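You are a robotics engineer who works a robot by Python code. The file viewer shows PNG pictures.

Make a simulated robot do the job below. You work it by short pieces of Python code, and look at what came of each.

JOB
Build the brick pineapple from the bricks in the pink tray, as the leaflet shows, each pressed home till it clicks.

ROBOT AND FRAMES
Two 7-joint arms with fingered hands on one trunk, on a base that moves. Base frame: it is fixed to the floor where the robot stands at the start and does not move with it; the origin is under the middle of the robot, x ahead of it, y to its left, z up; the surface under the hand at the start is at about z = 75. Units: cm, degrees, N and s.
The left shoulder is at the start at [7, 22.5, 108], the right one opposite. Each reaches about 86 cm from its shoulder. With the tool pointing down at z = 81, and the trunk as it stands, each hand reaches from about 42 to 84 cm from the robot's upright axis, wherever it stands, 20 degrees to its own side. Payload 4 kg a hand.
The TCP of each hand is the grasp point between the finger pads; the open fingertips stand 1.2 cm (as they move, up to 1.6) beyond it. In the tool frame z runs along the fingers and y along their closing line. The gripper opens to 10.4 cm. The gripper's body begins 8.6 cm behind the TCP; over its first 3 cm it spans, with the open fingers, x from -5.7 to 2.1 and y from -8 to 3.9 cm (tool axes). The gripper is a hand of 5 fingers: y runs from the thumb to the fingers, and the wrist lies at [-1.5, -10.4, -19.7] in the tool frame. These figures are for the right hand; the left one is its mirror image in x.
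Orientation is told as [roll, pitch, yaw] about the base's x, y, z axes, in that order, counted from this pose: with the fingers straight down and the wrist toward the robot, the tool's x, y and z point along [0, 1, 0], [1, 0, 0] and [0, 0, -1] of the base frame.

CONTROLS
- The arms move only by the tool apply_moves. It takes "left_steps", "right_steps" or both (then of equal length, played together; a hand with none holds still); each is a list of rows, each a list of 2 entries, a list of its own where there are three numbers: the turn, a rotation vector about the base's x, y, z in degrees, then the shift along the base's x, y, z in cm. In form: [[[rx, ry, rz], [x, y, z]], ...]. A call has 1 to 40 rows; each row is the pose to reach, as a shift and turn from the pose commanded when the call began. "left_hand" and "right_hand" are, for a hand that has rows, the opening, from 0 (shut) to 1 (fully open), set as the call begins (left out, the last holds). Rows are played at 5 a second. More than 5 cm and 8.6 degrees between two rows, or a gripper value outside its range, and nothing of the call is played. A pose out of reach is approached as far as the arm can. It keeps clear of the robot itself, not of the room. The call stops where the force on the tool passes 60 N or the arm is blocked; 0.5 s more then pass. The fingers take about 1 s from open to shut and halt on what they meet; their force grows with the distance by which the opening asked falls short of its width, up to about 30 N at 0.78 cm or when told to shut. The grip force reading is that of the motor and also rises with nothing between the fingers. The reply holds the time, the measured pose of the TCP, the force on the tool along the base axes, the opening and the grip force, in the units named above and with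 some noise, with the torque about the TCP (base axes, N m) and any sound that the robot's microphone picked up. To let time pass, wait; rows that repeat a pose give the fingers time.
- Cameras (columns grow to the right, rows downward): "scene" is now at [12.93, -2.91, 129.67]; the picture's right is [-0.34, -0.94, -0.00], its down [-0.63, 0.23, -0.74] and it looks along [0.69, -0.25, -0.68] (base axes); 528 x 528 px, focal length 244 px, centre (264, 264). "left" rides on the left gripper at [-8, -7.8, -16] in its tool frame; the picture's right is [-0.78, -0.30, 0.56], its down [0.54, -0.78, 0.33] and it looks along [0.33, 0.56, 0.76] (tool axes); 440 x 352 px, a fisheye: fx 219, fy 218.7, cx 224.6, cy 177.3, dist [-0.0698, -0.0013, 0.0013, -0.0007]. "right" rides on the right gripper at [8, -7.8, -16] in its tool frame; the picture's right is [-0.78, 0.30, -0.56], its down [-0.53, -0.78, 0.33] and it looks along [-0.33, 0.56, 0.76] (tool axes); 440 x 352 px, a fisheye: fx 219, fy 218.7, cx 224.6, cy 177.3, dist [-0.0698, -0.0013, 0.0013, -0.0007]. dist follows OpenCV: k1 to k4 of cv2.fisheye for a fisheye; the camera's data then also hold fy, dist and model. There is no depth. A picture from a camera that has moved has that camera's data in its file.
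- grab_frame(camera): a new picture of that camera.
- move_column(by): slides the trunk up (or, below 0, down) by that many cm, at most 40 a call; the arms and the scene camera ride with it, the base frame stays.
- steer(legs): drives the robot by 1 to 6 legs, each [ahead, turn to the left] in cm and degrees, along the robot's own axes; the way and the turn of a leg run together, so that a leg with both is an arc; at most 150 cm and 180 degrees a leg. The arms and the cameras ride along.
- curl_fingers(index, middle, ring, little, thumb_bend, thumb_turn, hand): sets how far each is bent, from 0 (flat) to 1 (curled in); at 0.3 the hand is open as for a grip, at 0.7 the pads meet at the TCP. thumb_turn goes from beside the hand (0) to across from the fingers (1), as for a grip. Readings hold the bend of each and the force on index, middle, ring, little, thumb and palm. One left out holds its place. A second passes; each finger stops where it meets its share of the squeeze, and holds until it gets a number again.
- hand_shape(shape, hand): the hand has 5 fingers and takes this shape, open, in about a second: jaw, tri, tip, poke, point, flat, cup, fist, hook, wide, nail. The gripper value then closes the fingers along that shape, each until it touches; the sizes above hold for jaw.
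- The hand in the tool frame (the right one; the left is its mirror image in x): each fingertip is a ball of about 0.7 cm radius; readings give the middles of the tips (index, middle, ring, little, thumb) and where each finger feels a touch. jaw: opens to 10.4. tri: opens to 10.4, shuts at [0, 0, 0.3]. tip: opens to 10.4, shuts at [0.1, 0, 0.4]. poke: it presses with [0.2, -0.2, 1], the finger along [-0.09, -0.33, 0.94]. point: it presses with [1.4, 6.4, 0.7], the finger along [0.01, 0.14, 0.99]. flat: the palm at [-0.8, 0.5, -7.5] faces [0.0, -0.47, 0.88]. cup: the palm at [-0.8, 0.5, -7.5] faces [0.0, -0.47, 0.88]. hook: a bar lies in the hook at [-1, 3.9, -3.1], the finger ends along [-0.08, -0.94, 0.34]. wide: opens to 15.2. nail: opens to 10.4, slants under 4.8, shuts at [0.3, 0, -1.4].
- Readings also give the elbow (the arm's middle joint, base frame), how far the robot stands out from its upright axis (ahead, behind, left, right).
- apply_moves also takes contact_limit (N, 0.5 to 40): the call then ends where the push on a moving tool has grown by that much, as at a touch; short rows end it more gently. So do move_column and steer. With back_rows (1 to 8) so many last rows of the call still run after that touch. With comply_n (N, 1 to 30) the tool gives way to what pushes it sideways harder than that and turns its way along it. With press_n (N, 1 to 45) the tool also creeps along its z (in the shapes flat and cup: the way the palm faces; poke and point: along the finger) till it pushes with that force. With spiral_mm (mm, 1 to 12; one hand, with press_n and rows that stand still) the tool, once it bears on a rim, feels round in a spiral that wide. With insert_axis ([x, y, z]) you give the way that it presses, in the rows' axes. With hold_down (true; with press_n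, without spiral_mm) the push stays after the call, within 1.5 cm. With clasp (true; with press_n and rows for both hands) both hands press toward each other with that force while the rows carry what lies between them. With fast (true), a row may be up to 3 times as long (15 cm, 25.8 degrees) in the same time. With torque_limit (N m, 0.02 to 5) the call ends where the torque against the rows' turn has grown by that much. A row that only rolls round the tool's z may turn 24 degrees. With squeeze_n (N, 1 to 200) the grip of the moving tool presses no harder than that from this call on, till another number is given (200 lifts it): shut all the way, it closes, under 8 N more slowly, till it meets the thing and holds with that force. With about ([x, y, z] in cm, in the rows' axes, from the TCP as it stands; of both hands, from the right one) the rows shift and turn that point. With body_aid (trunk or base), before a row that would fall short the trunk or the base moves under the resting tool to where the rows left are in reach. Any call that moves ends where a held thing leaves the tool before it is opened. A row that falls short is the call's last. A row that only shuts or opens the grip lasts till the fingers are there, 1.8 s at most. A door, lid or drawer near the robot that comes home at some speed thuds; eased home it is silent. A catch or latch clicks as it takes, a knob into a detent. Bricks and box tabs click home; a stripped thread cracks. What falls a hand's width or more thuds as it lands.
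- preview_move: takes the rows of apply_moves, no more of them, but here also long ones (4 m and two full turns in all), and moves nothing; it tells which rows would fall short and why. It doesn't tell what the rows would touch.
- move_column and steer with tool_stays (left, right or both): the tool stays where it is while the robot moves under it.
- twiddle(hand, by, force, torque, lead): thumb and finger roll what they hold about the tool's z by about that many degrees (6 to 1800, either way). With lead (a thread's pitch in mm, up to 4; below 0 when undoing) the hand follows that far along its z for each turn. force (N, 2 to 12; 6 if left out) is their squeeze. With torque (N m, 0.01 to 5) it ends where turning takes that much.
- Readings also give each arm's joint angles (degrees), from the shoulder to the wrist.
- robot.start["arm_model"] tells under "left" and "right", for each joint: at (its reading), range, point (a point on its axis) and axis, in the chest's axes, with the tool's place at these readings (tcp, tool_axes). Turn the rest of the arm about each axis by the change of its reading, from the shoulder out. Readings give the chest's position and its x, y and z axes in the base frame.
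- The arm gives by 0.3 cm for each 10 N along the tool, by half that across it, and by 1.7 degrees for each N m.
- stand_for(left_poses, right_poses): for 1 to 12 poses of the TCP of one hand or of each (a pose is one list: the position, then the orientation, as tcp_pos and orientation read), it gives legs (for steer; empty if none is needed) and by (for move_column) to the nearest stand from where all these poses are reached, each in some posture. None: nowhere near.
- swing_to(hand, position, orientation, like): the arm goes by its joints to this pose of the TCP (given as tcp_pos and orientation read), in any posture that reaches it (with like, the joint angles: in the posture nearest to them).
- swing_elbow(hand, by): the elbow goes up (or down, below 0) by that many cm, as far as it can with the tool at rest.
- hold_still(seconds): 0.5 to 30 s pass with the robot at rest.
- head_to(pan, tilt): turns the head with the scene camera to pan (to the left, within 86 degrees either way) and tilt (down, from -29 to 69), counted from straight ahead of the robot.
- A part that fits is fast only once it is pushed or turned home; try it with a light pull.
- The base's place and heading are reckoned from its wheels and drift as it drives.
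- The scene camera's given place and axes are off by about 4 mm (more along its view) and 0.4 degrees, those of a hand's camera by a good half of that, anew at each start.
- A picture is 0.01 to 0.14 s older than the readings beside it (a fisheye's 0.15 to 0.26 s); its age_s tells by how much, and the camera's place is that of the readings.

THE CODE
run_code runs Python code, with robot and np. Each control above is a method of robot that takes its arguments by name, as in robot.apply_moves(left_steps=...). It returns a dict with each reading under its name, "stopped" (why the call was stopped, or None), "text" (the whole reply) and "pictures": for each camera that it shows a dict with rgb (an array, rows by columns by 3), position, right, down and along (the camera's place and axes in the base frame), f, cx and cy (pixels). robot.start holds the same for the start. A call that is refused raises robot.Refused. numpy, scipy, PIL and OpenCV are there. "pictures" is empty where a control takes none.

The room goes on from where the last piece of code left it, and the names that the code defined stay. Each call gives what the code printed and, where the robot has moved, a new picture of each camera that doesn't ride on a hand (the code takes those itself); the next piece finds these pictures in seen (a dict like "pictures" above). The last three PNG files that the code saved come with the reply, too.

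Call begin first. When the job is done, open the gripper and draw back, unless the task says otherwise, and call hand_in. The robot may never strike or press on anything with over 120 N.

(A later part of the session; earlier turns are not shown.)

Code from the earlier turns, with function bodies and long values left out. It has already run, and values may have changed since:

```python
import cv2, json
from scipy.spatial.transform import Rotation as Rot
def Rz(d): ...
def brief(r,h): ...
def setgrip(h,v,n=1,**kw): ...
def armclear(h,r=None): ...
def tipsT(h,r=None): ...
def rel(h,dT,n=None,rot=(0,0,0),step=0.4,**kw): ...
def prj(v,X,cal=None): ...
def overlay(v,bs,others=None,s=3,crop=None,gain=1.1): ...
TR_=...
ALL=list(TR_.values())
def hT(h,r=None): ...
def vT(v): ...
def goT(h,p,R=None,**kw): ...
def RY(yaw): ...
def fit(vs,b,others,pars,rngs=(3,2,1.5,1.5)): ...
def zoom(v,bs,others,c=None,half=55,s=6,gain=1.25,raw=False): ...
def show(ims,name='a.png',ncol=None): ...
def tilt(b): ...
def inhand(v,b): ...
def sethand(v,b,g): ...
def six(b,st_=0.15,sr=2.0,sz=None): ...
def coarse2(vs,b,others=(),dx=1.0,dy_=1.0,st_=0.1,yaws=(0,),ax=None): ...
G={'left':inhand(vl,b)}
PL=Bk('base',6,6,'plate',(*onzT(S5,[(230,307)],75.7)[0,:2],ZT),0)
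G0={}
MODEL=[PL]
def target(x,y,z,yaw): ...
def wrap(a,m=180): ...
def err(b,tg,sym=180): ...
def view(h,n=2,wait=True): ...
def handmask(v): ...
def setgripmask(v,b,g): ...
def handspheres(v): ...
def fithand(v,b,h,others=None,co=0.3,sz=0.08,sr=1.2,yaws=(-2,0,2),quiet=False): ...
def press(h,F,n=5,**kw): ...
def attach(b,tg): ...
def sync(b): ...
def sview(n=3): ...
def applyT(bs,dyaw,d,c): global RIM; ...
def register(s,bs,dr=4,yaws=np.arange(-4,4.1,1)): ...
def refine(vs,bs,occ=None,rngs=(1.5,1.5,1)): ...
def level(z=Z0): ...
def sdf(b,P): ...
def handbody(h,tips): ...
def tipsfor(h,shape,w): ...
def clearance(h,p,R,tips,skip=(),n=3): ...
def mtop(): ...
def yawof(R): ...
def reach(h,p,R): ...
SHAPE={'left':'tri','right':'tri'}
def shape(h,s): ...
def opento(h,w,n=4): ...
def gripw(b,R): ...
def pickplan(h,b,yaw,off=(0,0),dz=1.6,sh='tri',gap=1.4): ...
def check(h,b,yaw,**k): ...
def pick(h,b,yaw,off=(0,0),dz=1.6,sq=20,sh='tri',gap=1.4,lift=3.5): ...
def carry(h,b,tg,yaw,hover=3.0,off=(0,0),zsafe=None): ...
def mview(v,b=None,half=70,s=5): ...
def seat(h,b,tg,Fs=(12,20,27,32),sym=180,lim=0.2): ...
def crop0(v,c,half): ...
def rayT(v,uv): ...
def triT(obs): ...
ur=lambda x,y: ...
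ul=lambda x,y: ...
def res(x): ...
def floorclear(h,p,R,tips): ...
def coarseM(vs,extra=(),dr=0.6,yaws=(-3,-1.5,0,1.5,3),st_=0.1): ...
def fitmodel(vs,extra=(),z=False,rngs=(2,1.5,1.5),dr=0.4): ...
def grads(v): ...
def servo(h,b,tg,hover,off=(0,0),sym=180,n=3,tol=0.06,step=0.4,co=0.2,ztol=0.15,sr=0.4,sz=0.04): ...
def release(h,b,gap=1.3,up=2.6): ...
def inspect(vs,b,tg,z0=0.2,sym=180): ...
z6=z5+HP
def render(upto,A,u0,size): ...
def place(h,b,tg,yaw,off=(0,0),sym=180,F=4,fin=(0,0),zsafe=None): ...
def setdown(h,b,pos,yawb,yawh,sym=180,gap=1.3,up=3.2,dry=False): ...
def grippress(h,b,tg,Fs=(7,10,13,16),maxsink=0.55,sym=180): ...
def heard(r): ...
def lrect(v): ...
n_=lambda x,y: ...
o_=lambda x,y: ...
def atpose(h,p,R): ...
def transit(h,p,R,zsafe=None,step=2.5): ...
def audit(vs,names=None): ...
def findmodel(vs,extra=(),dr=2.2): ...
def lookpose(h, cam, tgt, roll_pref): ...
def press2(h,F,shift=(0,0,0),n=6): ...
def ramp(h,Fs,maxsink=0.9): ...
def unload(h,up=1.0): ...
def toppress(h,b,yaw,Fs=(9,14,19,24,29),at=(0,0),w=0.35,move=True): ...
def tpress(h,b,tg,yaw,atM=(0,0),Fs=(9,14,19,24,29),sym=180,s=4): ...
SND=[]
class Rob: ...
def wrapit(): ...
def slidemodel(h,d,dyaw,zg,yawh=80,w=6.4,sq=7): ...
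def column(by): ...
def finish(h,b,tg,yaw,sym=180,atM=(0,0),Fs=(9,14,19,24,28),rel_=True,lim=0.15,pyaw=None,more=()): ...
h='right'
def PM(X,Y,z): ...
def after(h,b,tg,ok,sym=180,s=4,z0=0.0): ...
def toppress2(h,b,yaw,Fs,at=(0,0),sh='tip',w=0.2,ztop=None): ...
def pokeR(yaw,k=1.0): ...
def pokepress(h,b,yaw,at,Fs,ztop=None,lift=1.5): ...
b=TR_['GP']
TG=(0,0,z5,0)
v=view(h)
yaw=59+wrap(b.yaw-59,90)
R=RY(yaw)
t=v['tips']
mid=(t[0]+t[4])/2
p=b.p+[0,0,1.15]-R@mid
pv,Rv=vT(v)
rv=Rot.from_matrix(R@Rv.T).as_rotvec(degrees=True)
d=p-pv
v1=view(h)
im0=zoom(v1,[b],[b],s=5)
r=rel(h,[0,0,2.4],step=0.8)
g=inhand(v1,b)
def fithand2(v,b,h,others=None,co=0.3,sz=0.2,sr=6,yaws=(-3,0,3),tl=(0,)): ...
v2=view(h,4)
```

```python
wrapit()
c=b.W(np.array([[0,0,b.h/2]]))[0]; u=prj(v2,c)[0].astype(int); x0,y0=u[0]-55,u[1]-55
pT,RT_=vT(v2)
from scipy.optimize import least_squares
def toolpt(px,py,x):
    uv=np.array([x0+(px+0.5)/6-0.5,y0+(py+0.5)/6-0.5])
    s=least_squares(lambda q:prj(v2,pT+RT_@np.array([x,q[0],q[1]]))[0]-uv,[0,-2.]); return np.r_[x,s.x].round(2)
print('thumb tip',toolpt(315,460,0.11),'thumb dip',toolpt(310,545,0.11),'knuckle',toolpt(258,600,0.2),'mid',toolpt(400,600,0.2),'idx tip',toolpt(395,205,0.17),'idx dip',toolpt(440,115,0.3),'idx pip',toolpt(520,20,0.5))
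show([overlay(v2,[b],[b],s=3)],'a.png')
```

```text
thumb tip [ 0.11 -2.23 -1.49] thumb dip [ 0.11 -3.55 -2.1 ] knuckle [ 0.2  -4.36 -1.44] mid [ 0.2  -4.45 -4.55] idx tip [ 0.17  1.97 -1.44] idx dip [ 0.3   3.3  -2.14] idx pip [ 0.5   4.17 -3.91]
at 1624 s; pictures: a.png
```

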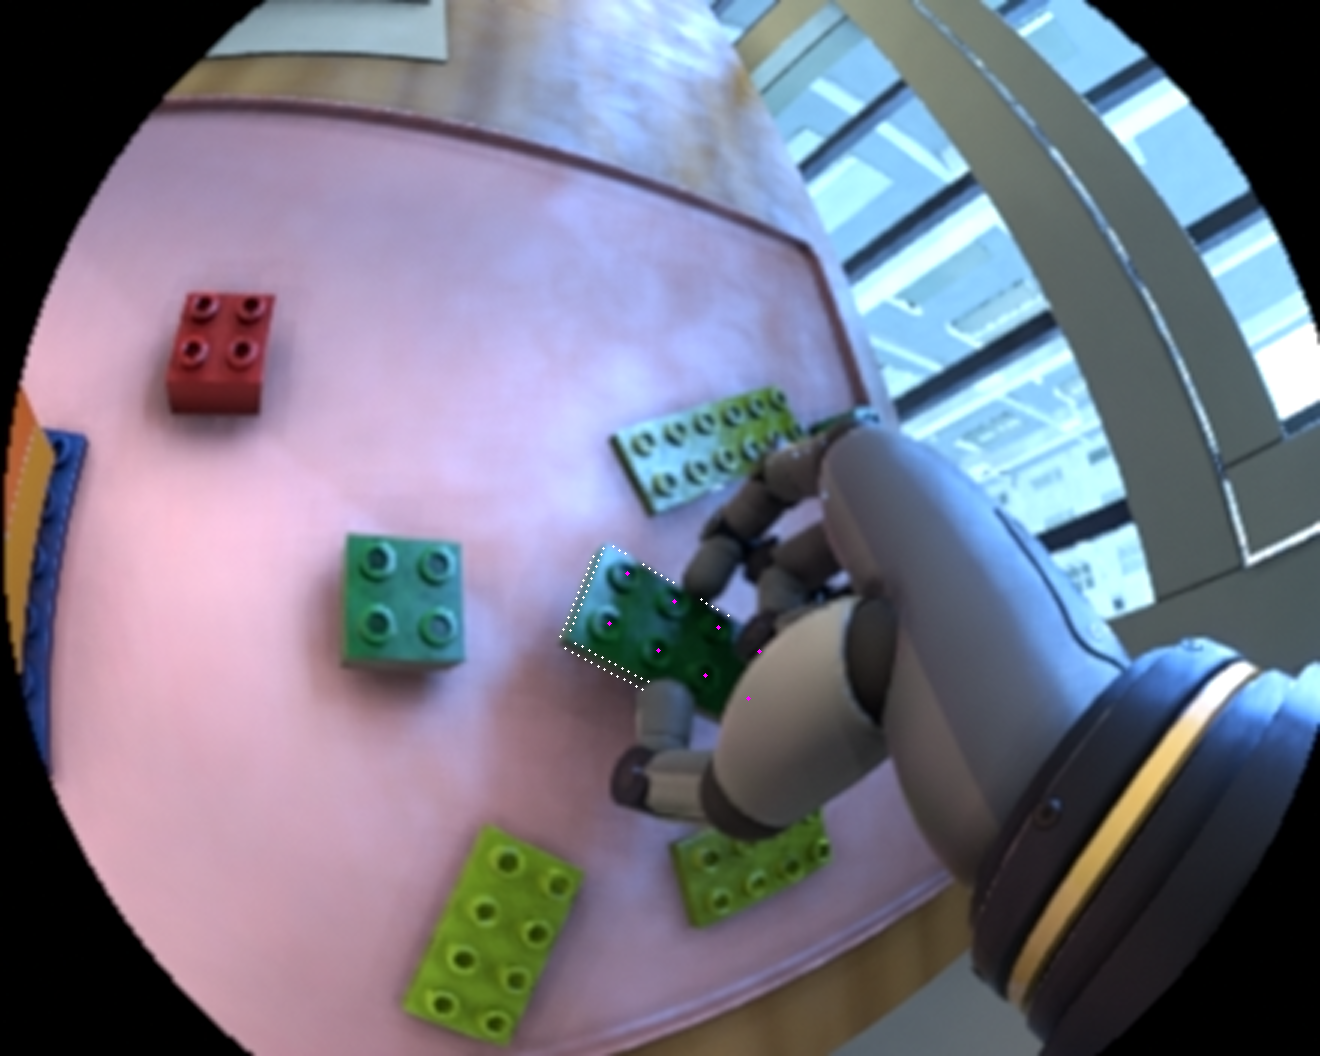

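```python
wrapit()
if 'handspheres0' not in globals(): handspheres0=handspheres
def handspheres(v):
    t=v['tips'].copy(); sx=1 if v['cam']=='right' else -1
    if not(-2.2<t[4,2]<-0.7 and -2.2<t[0,2]<-0.7): return handspheres0(v)
    ch=[]; p=t[0]
    ch.append([(*p,0.66),(0.3*sx,p[1]+1.35,-2.15,0.8),(0.5*sx,p[1]*0.6+3.0,-3.9,0.95),(1.0*sx,2.7,-8.3,1.15)])
    for i,bx in ((1,-0.9),(2,-2.6),(3,-4.2)):
        p=t[i]; ch.append([(*p,0.8),(bx*sx,2.0,-4.0,1.0),(bx*sx*1.1,2.9,-8.3,1.15)])
    p=t[4]
    ch.append([(*p,0.68),(0.2*sx,p[1]-2.1,-2.3,0.9),(0.2*sx,p[1]*0.6-3.1,-4.8,1.0),(0.2*sx,p[1]*0.5-3.0,-6.0,1.6),(0.3*sx,p[1]*0.25-2.5,-7.9,2.1),(0.2*sx,p[1]*0.1-2.0,-9.3,1.9)])
    S=[]
    for c in ch:
        c=np.array(c,float)
        for a_,b_ in zip(c[:-1],c[1:]): S+=[a_+(b_-a_)*u for u in np.linspace(0,1,8)]
    return np.array(S)
v2.pop('mask',None); m=handmask(v2); im=v2['rgb'].copy(); im[m>0]=(im[m>0]*0.6+[100,0,0]).astype(np.uint8)
im=cv2.resize(im[120:320,150:350],None,fx=3,fy=3)
G[h]=(np.array([0.12,-0.15,-0.62]),G[h][1]); G0[h]=G[h]
carry(h,b,TG,85,1.8,zsafe=mtop()+2.5)
v=servo(h,b,TG,1.3,n=1,tol=0.1,sr=2.0,sz=0.08,co=0.3)
show([im,mview(v,b,half=60,s=5),zoom(v,[b],[b],c=b.p,half=60,s=5,raw=True)],'a.png')
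```

```text
servo m (0.4, 467) [0.07 0.06] -0.12 | b 0.38 53 [ 0.14 -0.17 -0.62] tilt [-2.6  -0.94] | err(model) [-0.08  0.03 -1.77] 0.0
servo m (0.5, 464) [-0.04 -0.13] 0.2 | b 0.58 50 [ 0.13 -0.23 -0.62] tilt [-0.07 -3.14] | err(model) [ 0.02 -0.02 -1.34] -1.7
at 1630 s; pictures: scene, a.png
```

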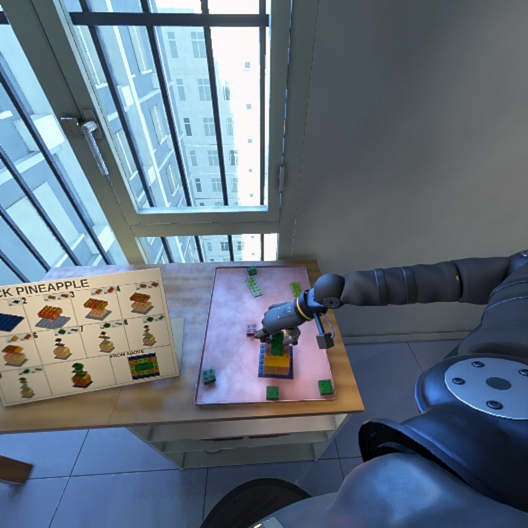

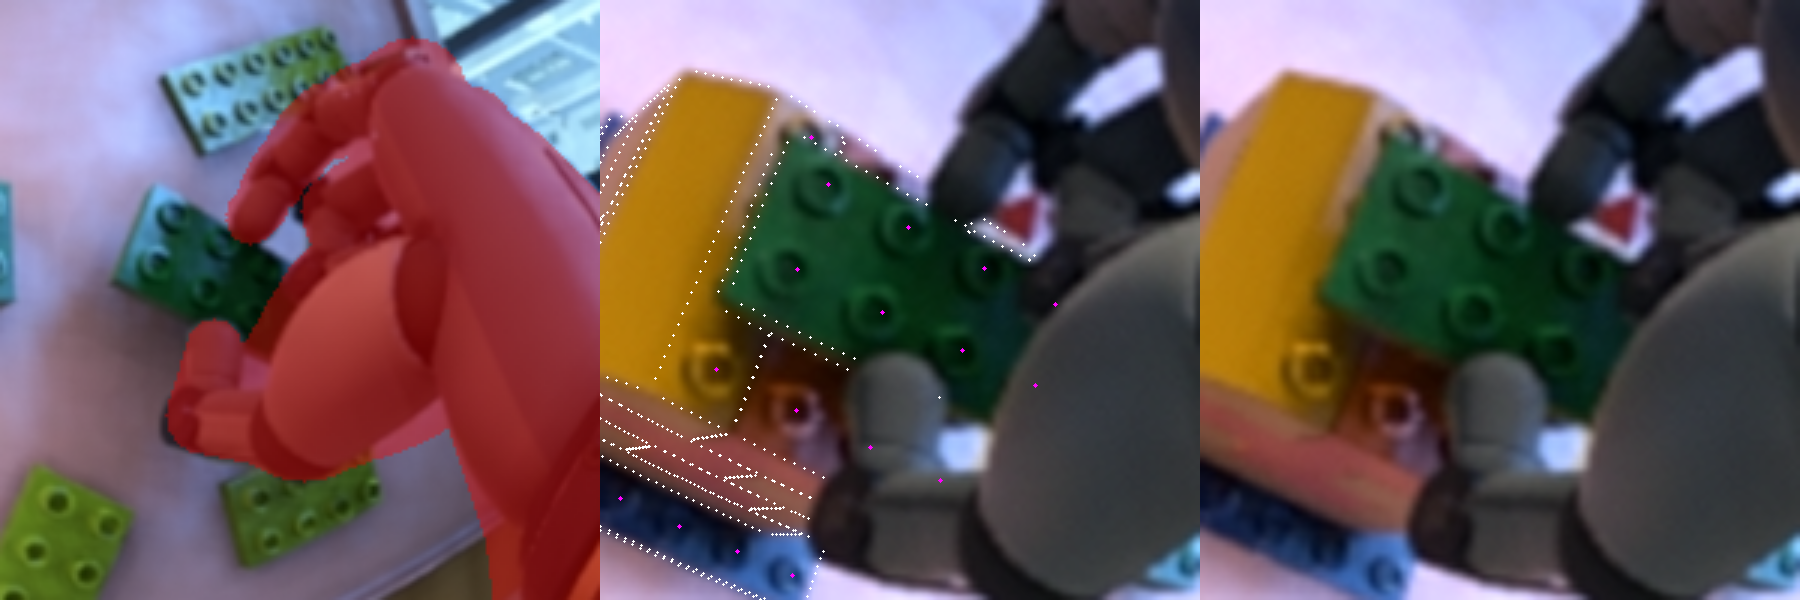

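```python
wrapit()
def servoF(h,b,tg,hover,off=(0,0),sym=180,n=3,tol=0.06,step=0.4,ztol=0.12,nv=2):
    for i in range(n+1):
        v=view(h,nv); sethand(v,b,G[h]); 
        if SHAPE[h]!='nail': setgripmask(v,b,G[h])
        s=fitmodel([v],[b]+ALL); e,ey=err(b,tg,sym)
        print('servoF m',s[0],s[1][:2],s[2],'tilt',tilt(b),'| err(model)',e@PL.R,round(ey,1))
        e=e+PL.R@np.array([off[0],off[1],0])
        if i==n or (np.linalg.norm(e[:2])<tol and abs(ey)<0.7 and abs(e[2]+hover)<ztol): break
        assert s[0] and s[0][0]<0.7
        p,R=vT(v); Q=Rz(ey); d=e+[0,0,hover]+(Q@(p-b.p)-(p-b.p))
        rv=Rot.from_matrix(RY(yawof(R)+ey)@R.T).as_rotvec(degrees=True)
        if np.linalg.norm(rv[:2])<0.6: rv[:2]=0
        r=rel(h,d,rot=rv,n=max(2,int(np.ceil(np.linalg.norm(d)/step)),int(abs(ey)/3)+1),contact_limit=2.5)
        if r['stopped']: print(r['stopped']); v=view(h); break
    return v
G[h]=G0[h]
v=servoF(h,b,TG,0.7,n=3); im0=mview(v,b,half=50,s=6)
r,ex=press(h,2,6); print(r[h+'_finger forces'],r[h+'_touch'])
v=servoF(h,b,TG,0,n=0)
show([im0,mview(v,b,half=50,s=6),zoom(v,[b],[b],c=b.p,half=50,s=6,raw=True,gain=1.6)],'a.png')
```

```text
servoF m (0.45, 465) [-0.   -0.01] 0.01 tilt [-2.22 -1.46] | err(model) [ 0.04  0.06 -1.35] -0.0
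servoF m (0.39, 452) [0.05 0.08] 0.0 tilt [-2.28 -1.47] | err(model) [-0.02 -0.08 -0.74] -0.0
servoF m (0.39, 474) [ 0.01 -0.04] 0.02 tilt [-2.28 -1.45] | err(model) [-0.01 -0.06 -0.65] -0.0
servoF m (0.47, 479) [0.02 0.07] -0.22 tilt [-2.26 -1.48] | err(model) [-0.05 -0.02 -0.62] -0.3
press 2 d [ 0.05  0.06 -0.05] z 83.71 F [-0.18, -0.45, 1.04] [0.4, -1.0, 2.8] o [0.1, 0.0, 64.4] []
[5.0, 0.0, 0.0, 0.0, 5.7, 0.1] [[0.14, 1.47, -0.86], None, None, None, [-0.09, -1.59, -0.71]]
servoF m (0.4, 471) [0.02 0.11] 0.06 tilt [-2.2  -1.49] | err(model) [-0.01 -0.03 -0.5 ] -0.2
at 1636 s; pictures: scene, a.png
```

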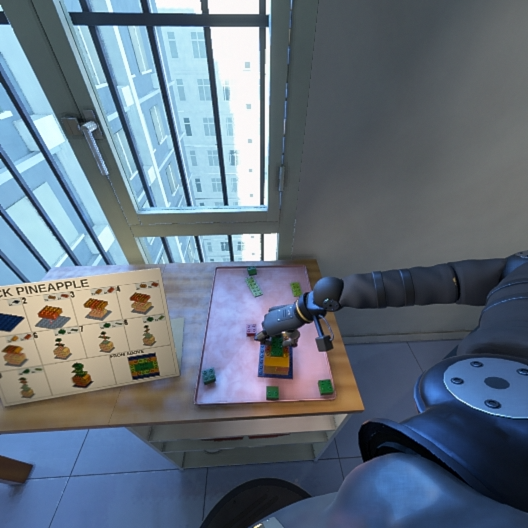

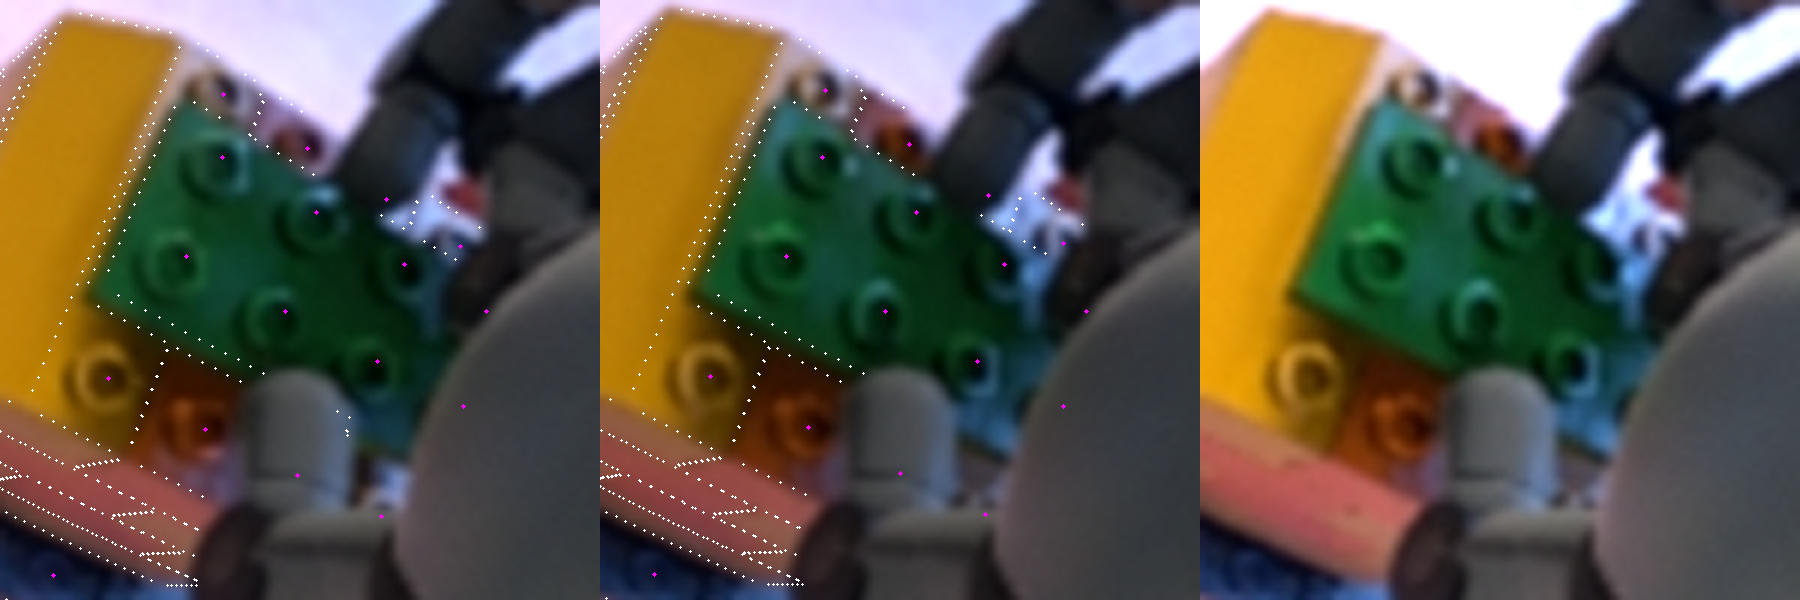

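```python
wrapit()
r=rel(h,[0,0,0.05],n=3); print(r.get(h+'_mean force'),r[h+'_contact_force'])
r=setgrip(h,3.7/10.4,6); print(r[h+'_width'],r[h+'_fingertips'][0],r[h+'_fingertips'][4],r[h+'_finger forces'])
r=rel(h,[0,0,3.0],step=0.5); 
r=setgrip(h,4.7/10.4,3); rel(h,[0,0,1.6],step=0.8); shape(h,'tri'); opento(h,8,5)
v1=view(h,4); d=inspect([v1],b,TG,0.35)
show([mview(v1,b,half=45,s=7),zoom(v1,[b],[b],c=b.p,half=45,s=7,raw=True,gain=1.5)],'a.png')
```

```text
None [1.0, -0.4, -0.8]
3.66 [0.24, 2.49, -1.38] [0.12, -2.66, -1.53] [0.1, 0.0, 0.1, 0.0, 0.0, 0.0]
inspect m ((0.49, 512), array([0.  , 0.01, 0.  ]), -0.17) b (np.float64(0.27), 103) offset(model) [-0.08 -0.04  0.28] tilt [ 0.11 -1.27] dyaw 0.2
at 1646 s; pictures: scene, a.png
```

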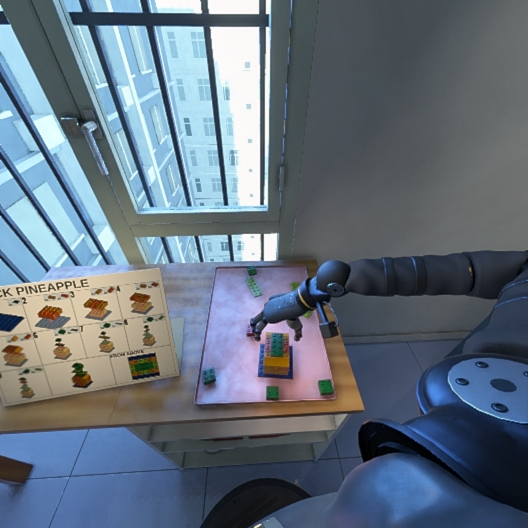

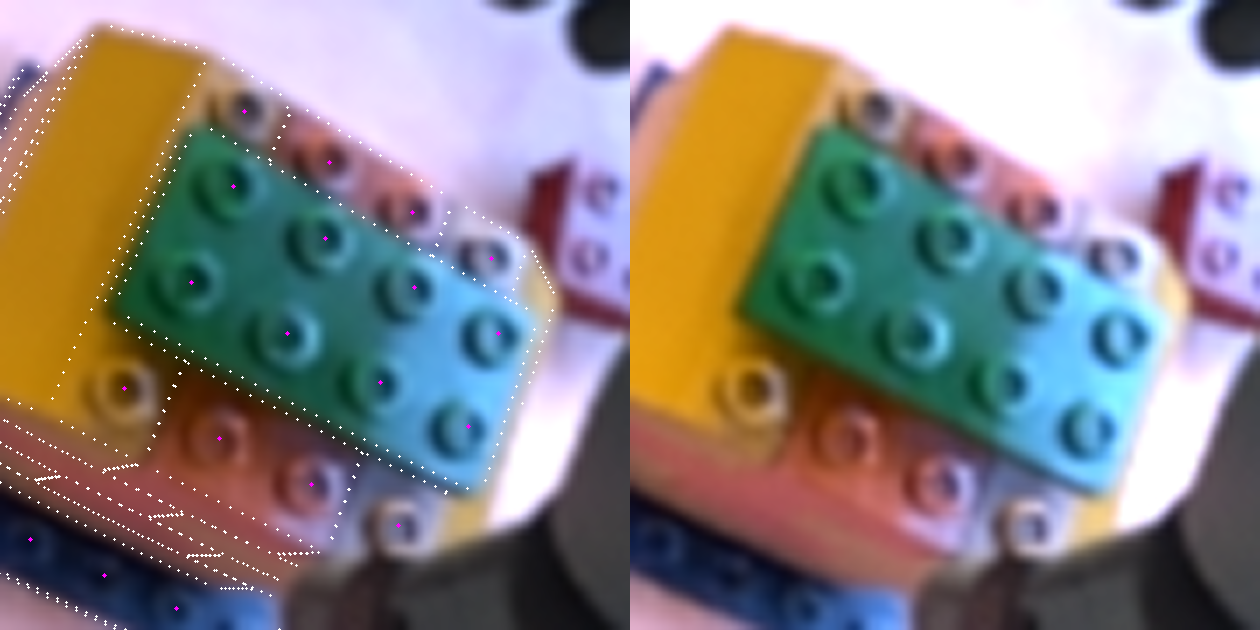

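```python
wrapit()
p,y=target(*TG); b.p=p+[0,0,0.35]; b.R=Rz(y)
ok=pokepress(h,b,85,(0,0),(9,14,19,24,29),ztop=b.h+0.2,lift=3.0)
v=view(h,4); p,y=target(*TG); b.p=p; coarseM([v],ALL,1.0,yaws=np.arange(-6,6.1,1.5),st_=0.125); d=inspect([v],b,TG,0.0)
if ok: attach(b,TG)
show([mview(v,b,half=45,s=7),zoom(v,[b],[b],c=b.p,half=45,s=7,raw=True,gain=1.5)],'a.png')
```

```text
press 4 d [-0.03  0.14 -0.48] z 85.96 F(T) [0.17 0.93 2.58]  
  press 9 d [ 0.11  0.15 -0.16] z 85.8 F(T) [0.44 1.55 7.39]  
  press 14 d [-0.14  0.01 -0.12] z 85.68 F(T) [-0.    2.06 13.05]  
  press 19 d [0.2  0.06 0.24] z 85.92 F(T) [ 0.03  1.67 20.29]  
  press 24 d [-0.14  0.09 -0.23] z 85.69 F(T) [-0.39 -0.51 23.91]  
  press 29 d [-0.    0.01 -0.02] z 85.67 F(T) [ 0.06 -0.99 28.15]  
tip(local) [ 0.16 -0.3   1.18] ff 27.9
sounds []
inspect m ((0.49, 681), array([0.02, 0.  , 0.  ]), 0.17) b (np.float64(0.12), 98) offset(model) [-0.1  -0.1   0.03] tilt [-6.88  0.56] dyaw -0.2
at 1668 s; pictures: scene, a.png
```

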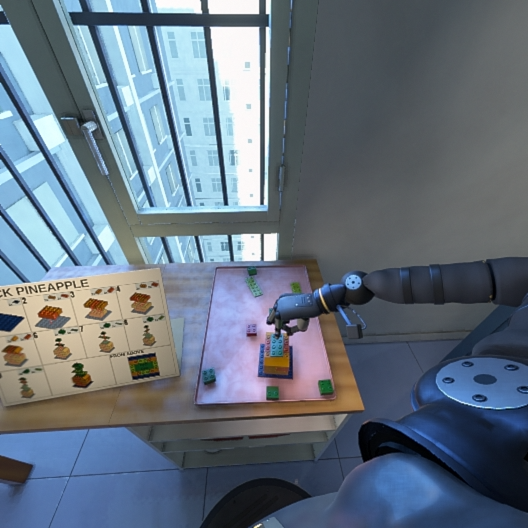

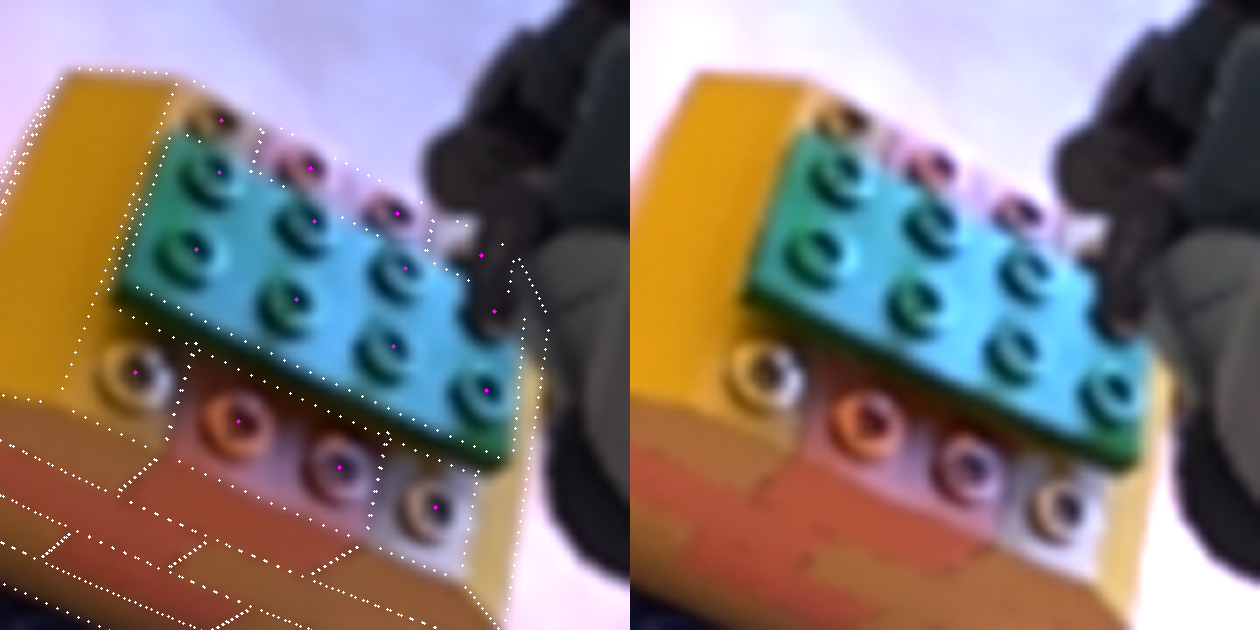

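```python
wrapit()
p,y=target(*TG); b.p=p+[0,0,0.2]; b.R=Rz(y)
ok=pokepress(h,b,85,(0,0.7),(9,14,19,24,29),ztop=b.h+0.3,lift=3.0)
v=view(h,4); p,y=target(*TG); b.p=p; coarseM([v],ALL,1.0,yaws=np.arange(-6,6.1,1.5),st_=0.125); d=inspect([v],b,TG,0.0)
if ok: attach(b,TG)
show([mview(v,b,half=45,s=7),zoom(v,[b],[b],c=b.p,half=45,s=7,raw=True,gain=1.5)],'a.png')
```

```text
press 4 d [-0.07 -0.01 -0.61] z 85.75 F(T) [ 0.03 -0.34  2.07]  
  press 9 d [ 0.08 -0.01  0.04] z 85.79 F(T) [-0.04 -1.08  8.19]  
  press 14 d [ 0.   -0.13 -0.46] z 85.33 F(T) [-0.37 -3.21 12.07]  
  press 19 d [-0.05 -0.06 -0.04] z 85.29 F(T) [-0.34 -3.31 18.77]  
  press 24 d [ 0.03 -0.03 -0.02] z 85.27 F(T) [ 0.01 -3.54 23.42]  
   >> heard click at 1679.7 in apply_moves
  press 29 d [-0.03  0.01 -0.17] z 85.1 F(T) [-0.43 -2.68 27.18] heard: click 
tip(local) [-0.03  0.76  0.91] ff 45.0
sounds [(1679.7, 'apply_moves', 'click')]
inspect m ((0.43, 680), array([ 0.01, -0.01,  0.  ]), -0.3) b (np.float64(0.19), 101) offset(model) [-0.02  0.01 -0.02] tilt [-0.21  0.63] dyaw 0.3
at 1689 s; pictures: scene, a.png
```

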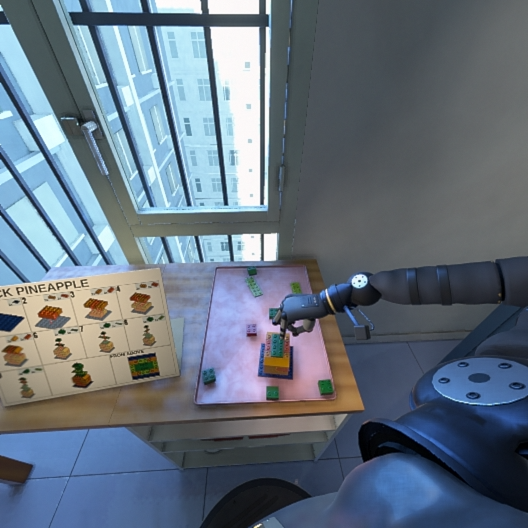

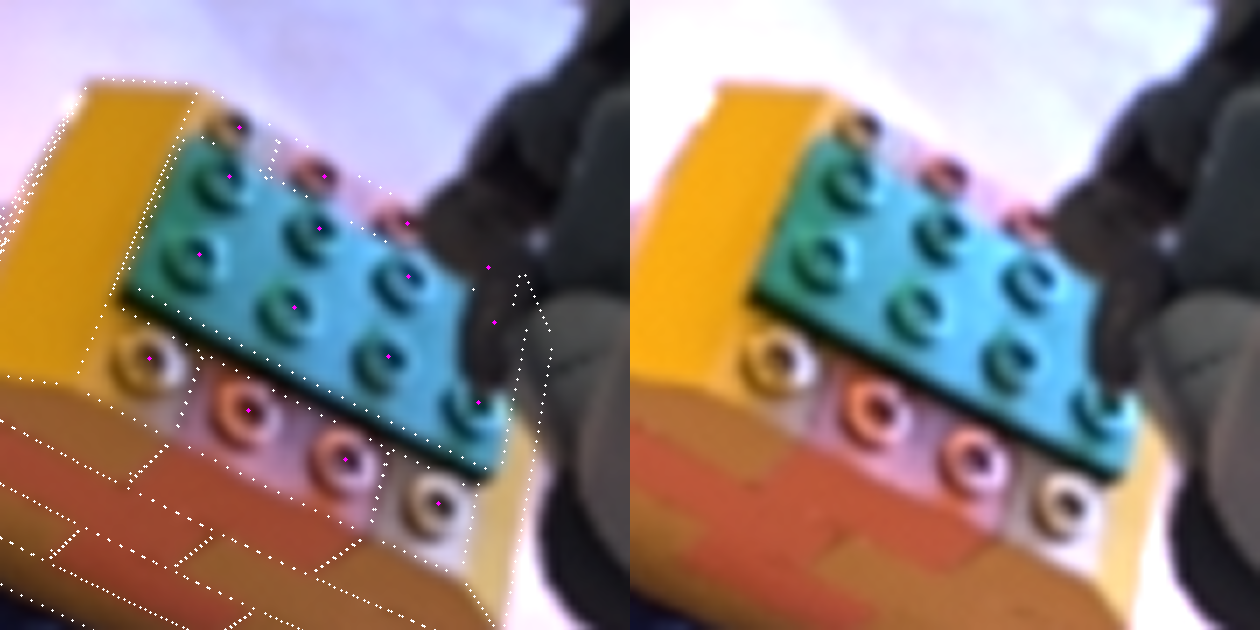

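```python
wrapit()
p0,R0=hT(h); goT(h,p0+[0,0,3],RY(80),quiet=True,step=1.5,astep=6); shape(h,'tri'); opento(h,5)
s_=sview()
for n in ['G2a','G2b','G2c','GSa','GSb','L6','L4a','L4b','R2']:
    x=TR_[n]; print(n,x.p,round(x.yaw,1))
for n,ys in [('G2a',(17,107)),('G2c',(3,93)),('GSa',(-4,86)),('GSb',(14,104)),('G2b',(-2,88))]:
    for y in ys: check(h,TR_[n],y,dz=1.7,gap=1.0)
v=view(h)
show([overlay(s_,ALL+MODEL,s=5,crop=(190,255,350,415)),overlay(v,ALL+MODEL,s=2)],'a.png')
```

```text
G2a [67.36 -3.08 75.47] 17.2
G2b [ 87.07 -21.61  75.47] -2.3
G2c [ 63.53 -33.62  75.47] 2.7
GSa [ 62.69 -19.85  75.47] -94.1
GSb [107.62 -14.37  75.47] 103.4
L6 [ 99.82 -15.01  75.47] 22.6
L4a [ 88.46 -31.16  75.47] 54.9
L4b [ 98.13 -30.56  75.47] 5.2
R2 [ 81.07 -14.32  75.47] 1.9
G2a right 17 w 3.2 [(0.28, 'rim'), (5.61, 'leaflet'), (8.78, 'YSb')] every row is in reach
G2a right 107 w 3.2 [(-0.32, 'rim'), (4.35, 'leaflet'), (7.65, 'YSb')] every row is in reach
G2c right 3 w 3.2 [(-0.31, 'rim'), (6.27, 'base'), (7.3, 'O3a')] right hand would fall short: row 1, 2, 3 (row 1: joint 4 at its end (1 is at the shoulder); short by 2.5 cm and 14.0 degrees; another posture of the arm reaches the last pose; with body_aid the robot looks for a place from which the rows are in reach)
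G2c right 93 w 3.2 [(0.04, 'rim'), (4.37, 'base'), (4.72, 'O3a')] every row is in reach
GSa right -4 w 3.2 [(-1.23, 'O3a'), (-1.17, 'Y3a'), (-1.08, 'YSb')] right hand would fall short: row 1, 2, 3 (row 1: joint 4 at its end (1 is at the shoulder); short by 1.9 cm and 16.0 degrees; another posture of the arm reaches the last pose; with body_aid the robot looks for a place from which the rows are in reach)
GSa right 86 w 3.2 [(-1.21, 'YSb'), (-1.12, 'Y3a'), (-0.16, 'Y4b')] every row is in reach
GSb right 13 w 3.2 [(-0.27, 'rim'), (-0.16, 'L6'), (12.7, 'L4b')] every row is in reach
GSb right 103 w 3.2 [(0.88, 'rim'), (1.65, 'L6'), (12.7, 'L4b')] right hand would fall short: row 2, 3 (row 2: the arm is stretched; short by 6.0 cm and 4.0 degrees; no clear posture reaches the last pose from here; it does with the base 20.0 cm ahead and 0.0 to the left; with body_aid the robot looks for a place from which the rows are in reach)
G2b right -2 w 3.2 [(3.99, 'L4a'), (3.99, 'YSa'), (4.94, 'R2')] every row is in reach
G2b right 88 w 3.2 [(3.08, 'L4a'), (3.43, 'R2'), (5.74, 'L6')] every row is in reach
at 1694 s; pictures: scene, a.png
```

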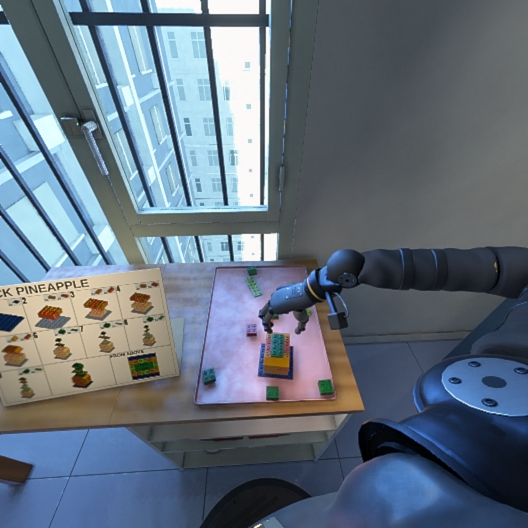

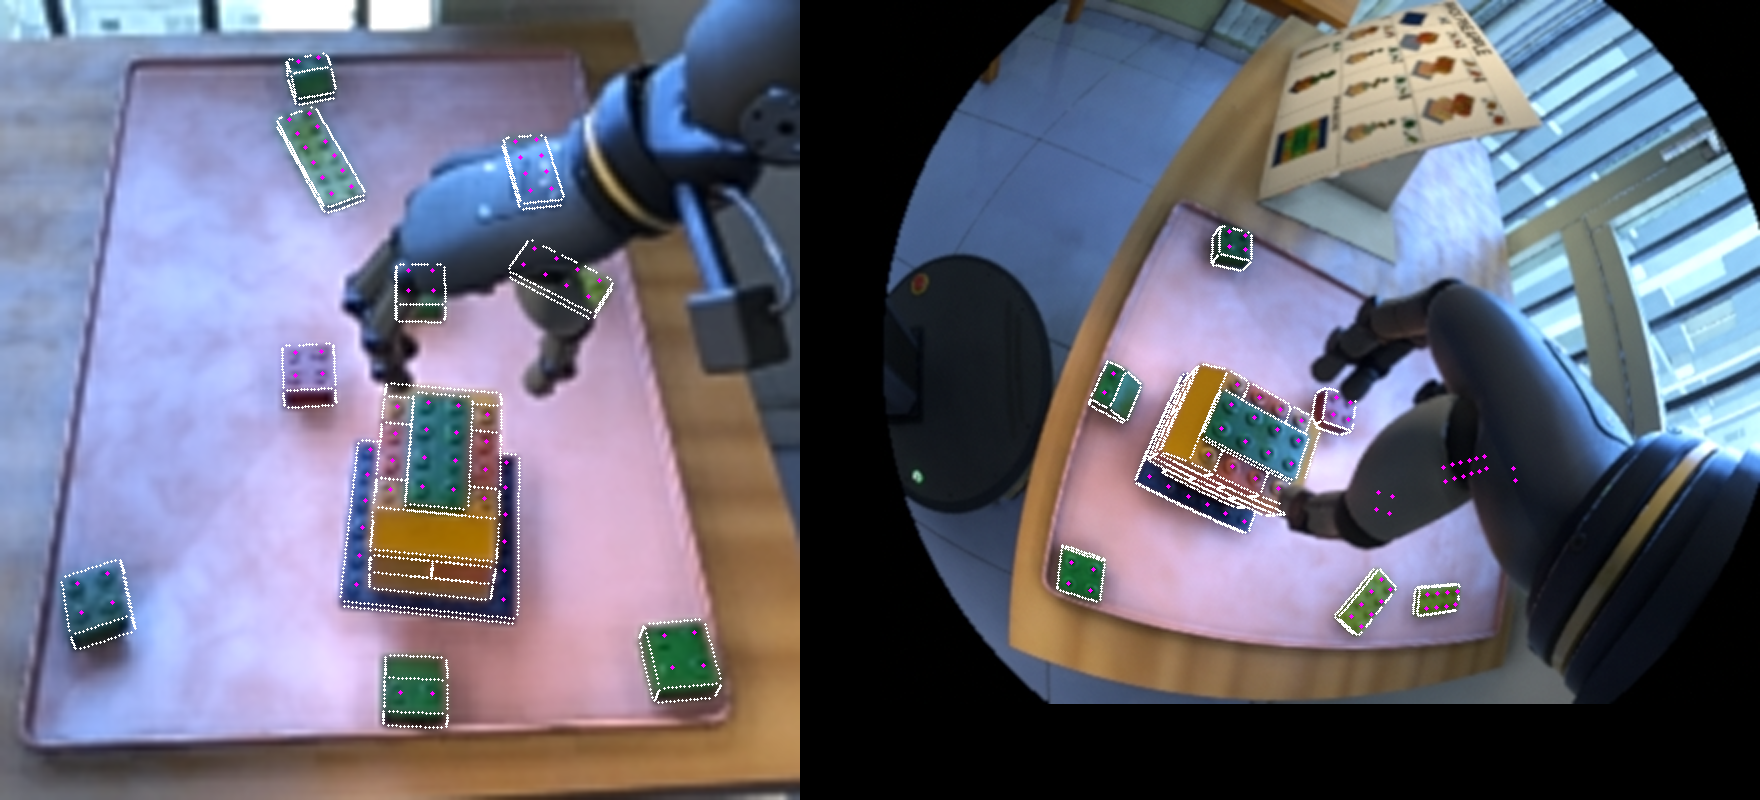

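```python
wrapit()
b=TR_['G2a']; TG=(0,0,z6,0)
check(h,b,17,dz=1.75,gap=1.1,off=(-0.2,0))
transit(h,np.array([72,-10,90.]),RY(40)); armclear(h)
ims=pick(h,b,17,off=(-0.2,0),dz=1.75,sq=14,gap=1.1)
armclear(h)
show(ims,'a.png')
```

```text
G2a right 17 w 3.2 [(0.46, 'rim'), (5.8, 'leaflet'), (8.61, 'YSb')] every row is in reach
right elbow [ 69.18 -48.57 107.28] wrist [ 65.27 -17.77 109.75] forearm-leaf 31.7 cam-leaf 26.4 hand-leaf 16.6 q [48.6, 51.8, -67.8, 131.0, 31.6, -78.7, 62.1]
look (np.float64(0.14), 92) [-0.15 -0.08  0.  ] 16.8 open 4.31
gripped (np.float64(0.11), 49) [ 0.27 -0.12  1.72] yaw off -0.2 w 2.7 [7.0, 6.6, 0.0, 0.1, 13.7, 0.0]
inhand (np.float64(0.08), 59) [ 0.25 -0.12  1.72] tilt [-0.38  0.19] yaw 16.82
right elbow [ 66.86 -37.09  98.54] wrist [ 57.65  -7.73 100.27] forearm-leaf 25.7 cam-leaf 20.2 hand-leaf 9.5 q [42.1, 28.2, -79.2, 116.9, 9.4, -97.2, 89.4]
at 1708 s; pictures: scene, a.png
```

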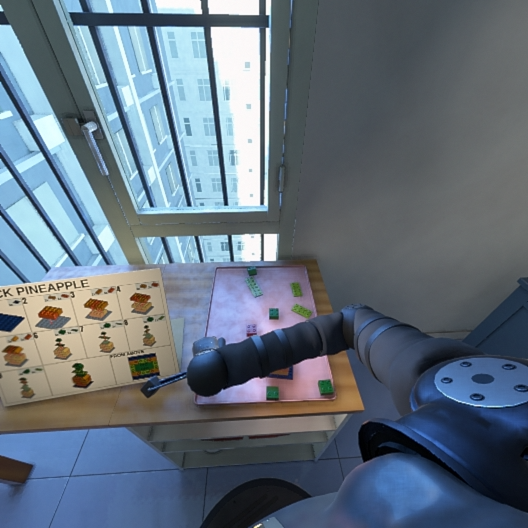

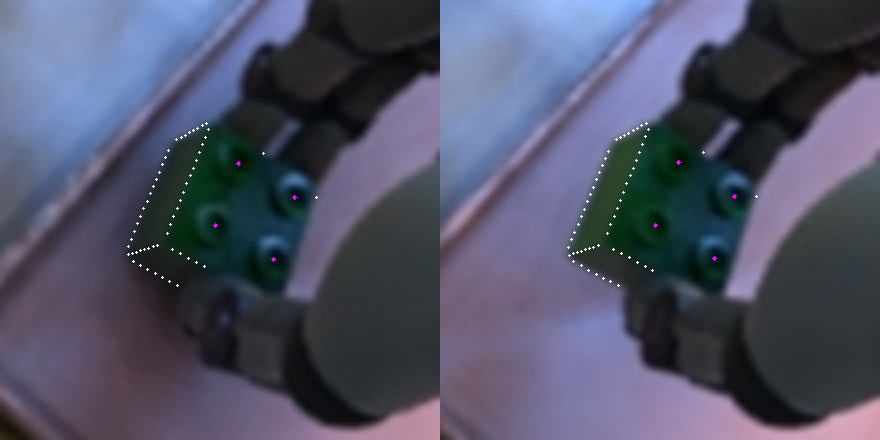

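```python
wrapit()
def tgyaw(h,b,tg,yaw,sym):
    g=G[h]; R0=hT(h)[1]; yb=np.degrees(np.arctan2(*(R0@g[1])[1::-1,0])); rely=yb-yawof(R0)
    want=yaw+rely-PL.yaw; y=tg[3]+sym*np.round((want-tg[3])/sym); return (tg[0],tg[1],tg[2],float(y))
def placeF(h,b,tg,yaw,sym=180,F=4,h1=1.6):
    carry(h,b,tg,yaw,h1,zsafe=mtop()+2.2+G[h][0][2])
    v=servoF(h,b,tg,1.1,sym=sym,n=1,tol=0.1)
    v=servoF(h,b,tg,0.65,sym=sym,n=2); im=mview(v,b,half=50,s=6)
    r,ex=press(h,F,6); v=servoF(h,b,tg,0,sym=sym,n=0)
    return [im,mview(v,b,half=50,s=6)]
TG=tgyaw(h,b,(0,0,z6,0),85,90); print(TG)
transit(h,np.array([72,-10,90.]),RY(50))
ims=placeF(h,b,TG,85,90)
show(ims,'a.png')
```

```text
(0, 0, 8.96, -90.0)
servoF m (0.43, 551) [0.04 0.03] 0.1 tilt [-0.49  0.07] | err(model) [-0.    0.01 -1.44] 0.2
servoF m (0.48, 563) [-0.03  0.02] -0.04 tilt [-0.52  0.1 ] | err(model) [ 0.1   0.03 -1.14] 0.2
servoF m (0.45, 592) [-0. -0.] 0.01 tilt [-0.52  0.1 ] | err(model) [ 0.1   0.03 -1.15] 0.2
servoF m (0.48, 581) [-0.02 -0.04] 0.13 tilt [-0.06  0.13] | err(model) [-0.05  0.08 -0.57] -0.2
servoF m (0.4, 582) [0.06 0.04] 0.0 tilt [-0.08  0.12] | err(model) [-0.03 -0.02 -0.68] -0.2
press 4 d [-0.02  0.05 -0.34] z 86.52 F [0.03, 0.1, 2.53] [0.7, 0.5, 4.3] o [-0.2, -0.4, 63.5] []
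servoF m (0.4, 568) [ 0.01 -0.06] -0.03 tilt [ 0.03 -0.06] | err(model) [-0.04  0.   -0.37] -0.2
at 1720 s; pictures: scene, a.png
```

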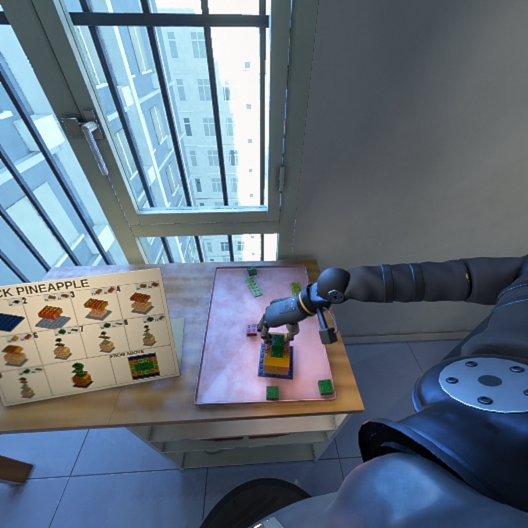

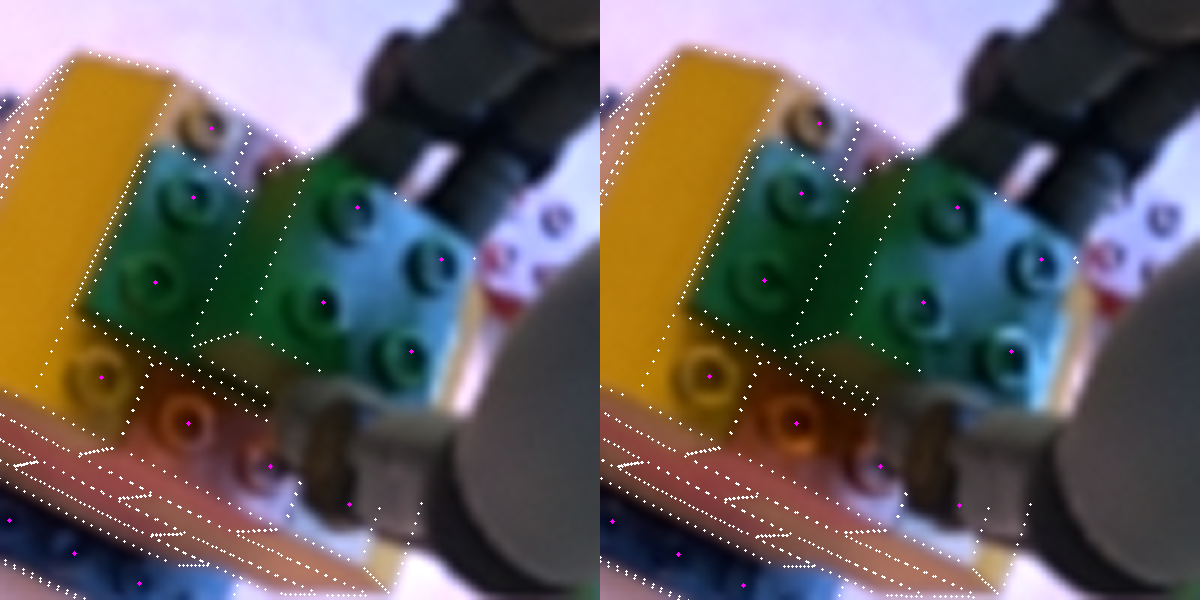

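```python
wrapit()
n0=len(SND)
ok=grippress(h,b,TG,Fs=(8,12,16),sym=90)
v=servoF(h,b,TG,0,sym=90,n=0)
unload(h,0)
release(h,b)
ok=len(SND)>n0 and SND[-1][2]=='click'
v1=view(h,4); d=inspect([v1],b,TG,0.0 if ok else 0.2,90)
if ok: attach(b,TG)
print(ok,SND[n0:])
show([mview(v1,b,half=45,s=7),zoom(v1,[b],[b],c=b.p,half=45,s=7,raw=True,gain=1.5)],'a.png')
```

```text
press 8 d [ 0.03  0.04 -0.21] z 86.32 F [-0.1, -0.53, 5.83] [-0.1, -1.5, 6.8] o [-0.1, -0.6, 63.4] []
press 12 d [ 0.09  0.01 -0.18] z 86.14 F [-0.3, -1.06, 8.67] [-0.8, -1.5, 9.9] o [-0.2, -0.5, 63.5] []
   >> heard click at 1723.7 in apply_moves
press 16 d [-0.06  0.13 -0.24] z 85.9 F [-0.79, -1.32, 14.24] [-0.8, -2.0, 16.7] o [-0.4, -0.8, 63.4] ['heard: click']
servoF m (0.43, 578) [-0.08 -0.04] 0.56 tilt [ 0.27 -0.32] | err(model) [0.01 0.16 0.25] 0.4
inspect m ((0.38, 577), array([0.01, 0.01, 0.  ]), -1.46) b (np.float64(0.21), 80) offset(model) [0.   0.02 0.08] tilt [ 0.36 -0.26] dyaw 0.1
True [(1723.7, 'apply_moves', 'click')]
at 1732 s; pictures: scene, a.png
```

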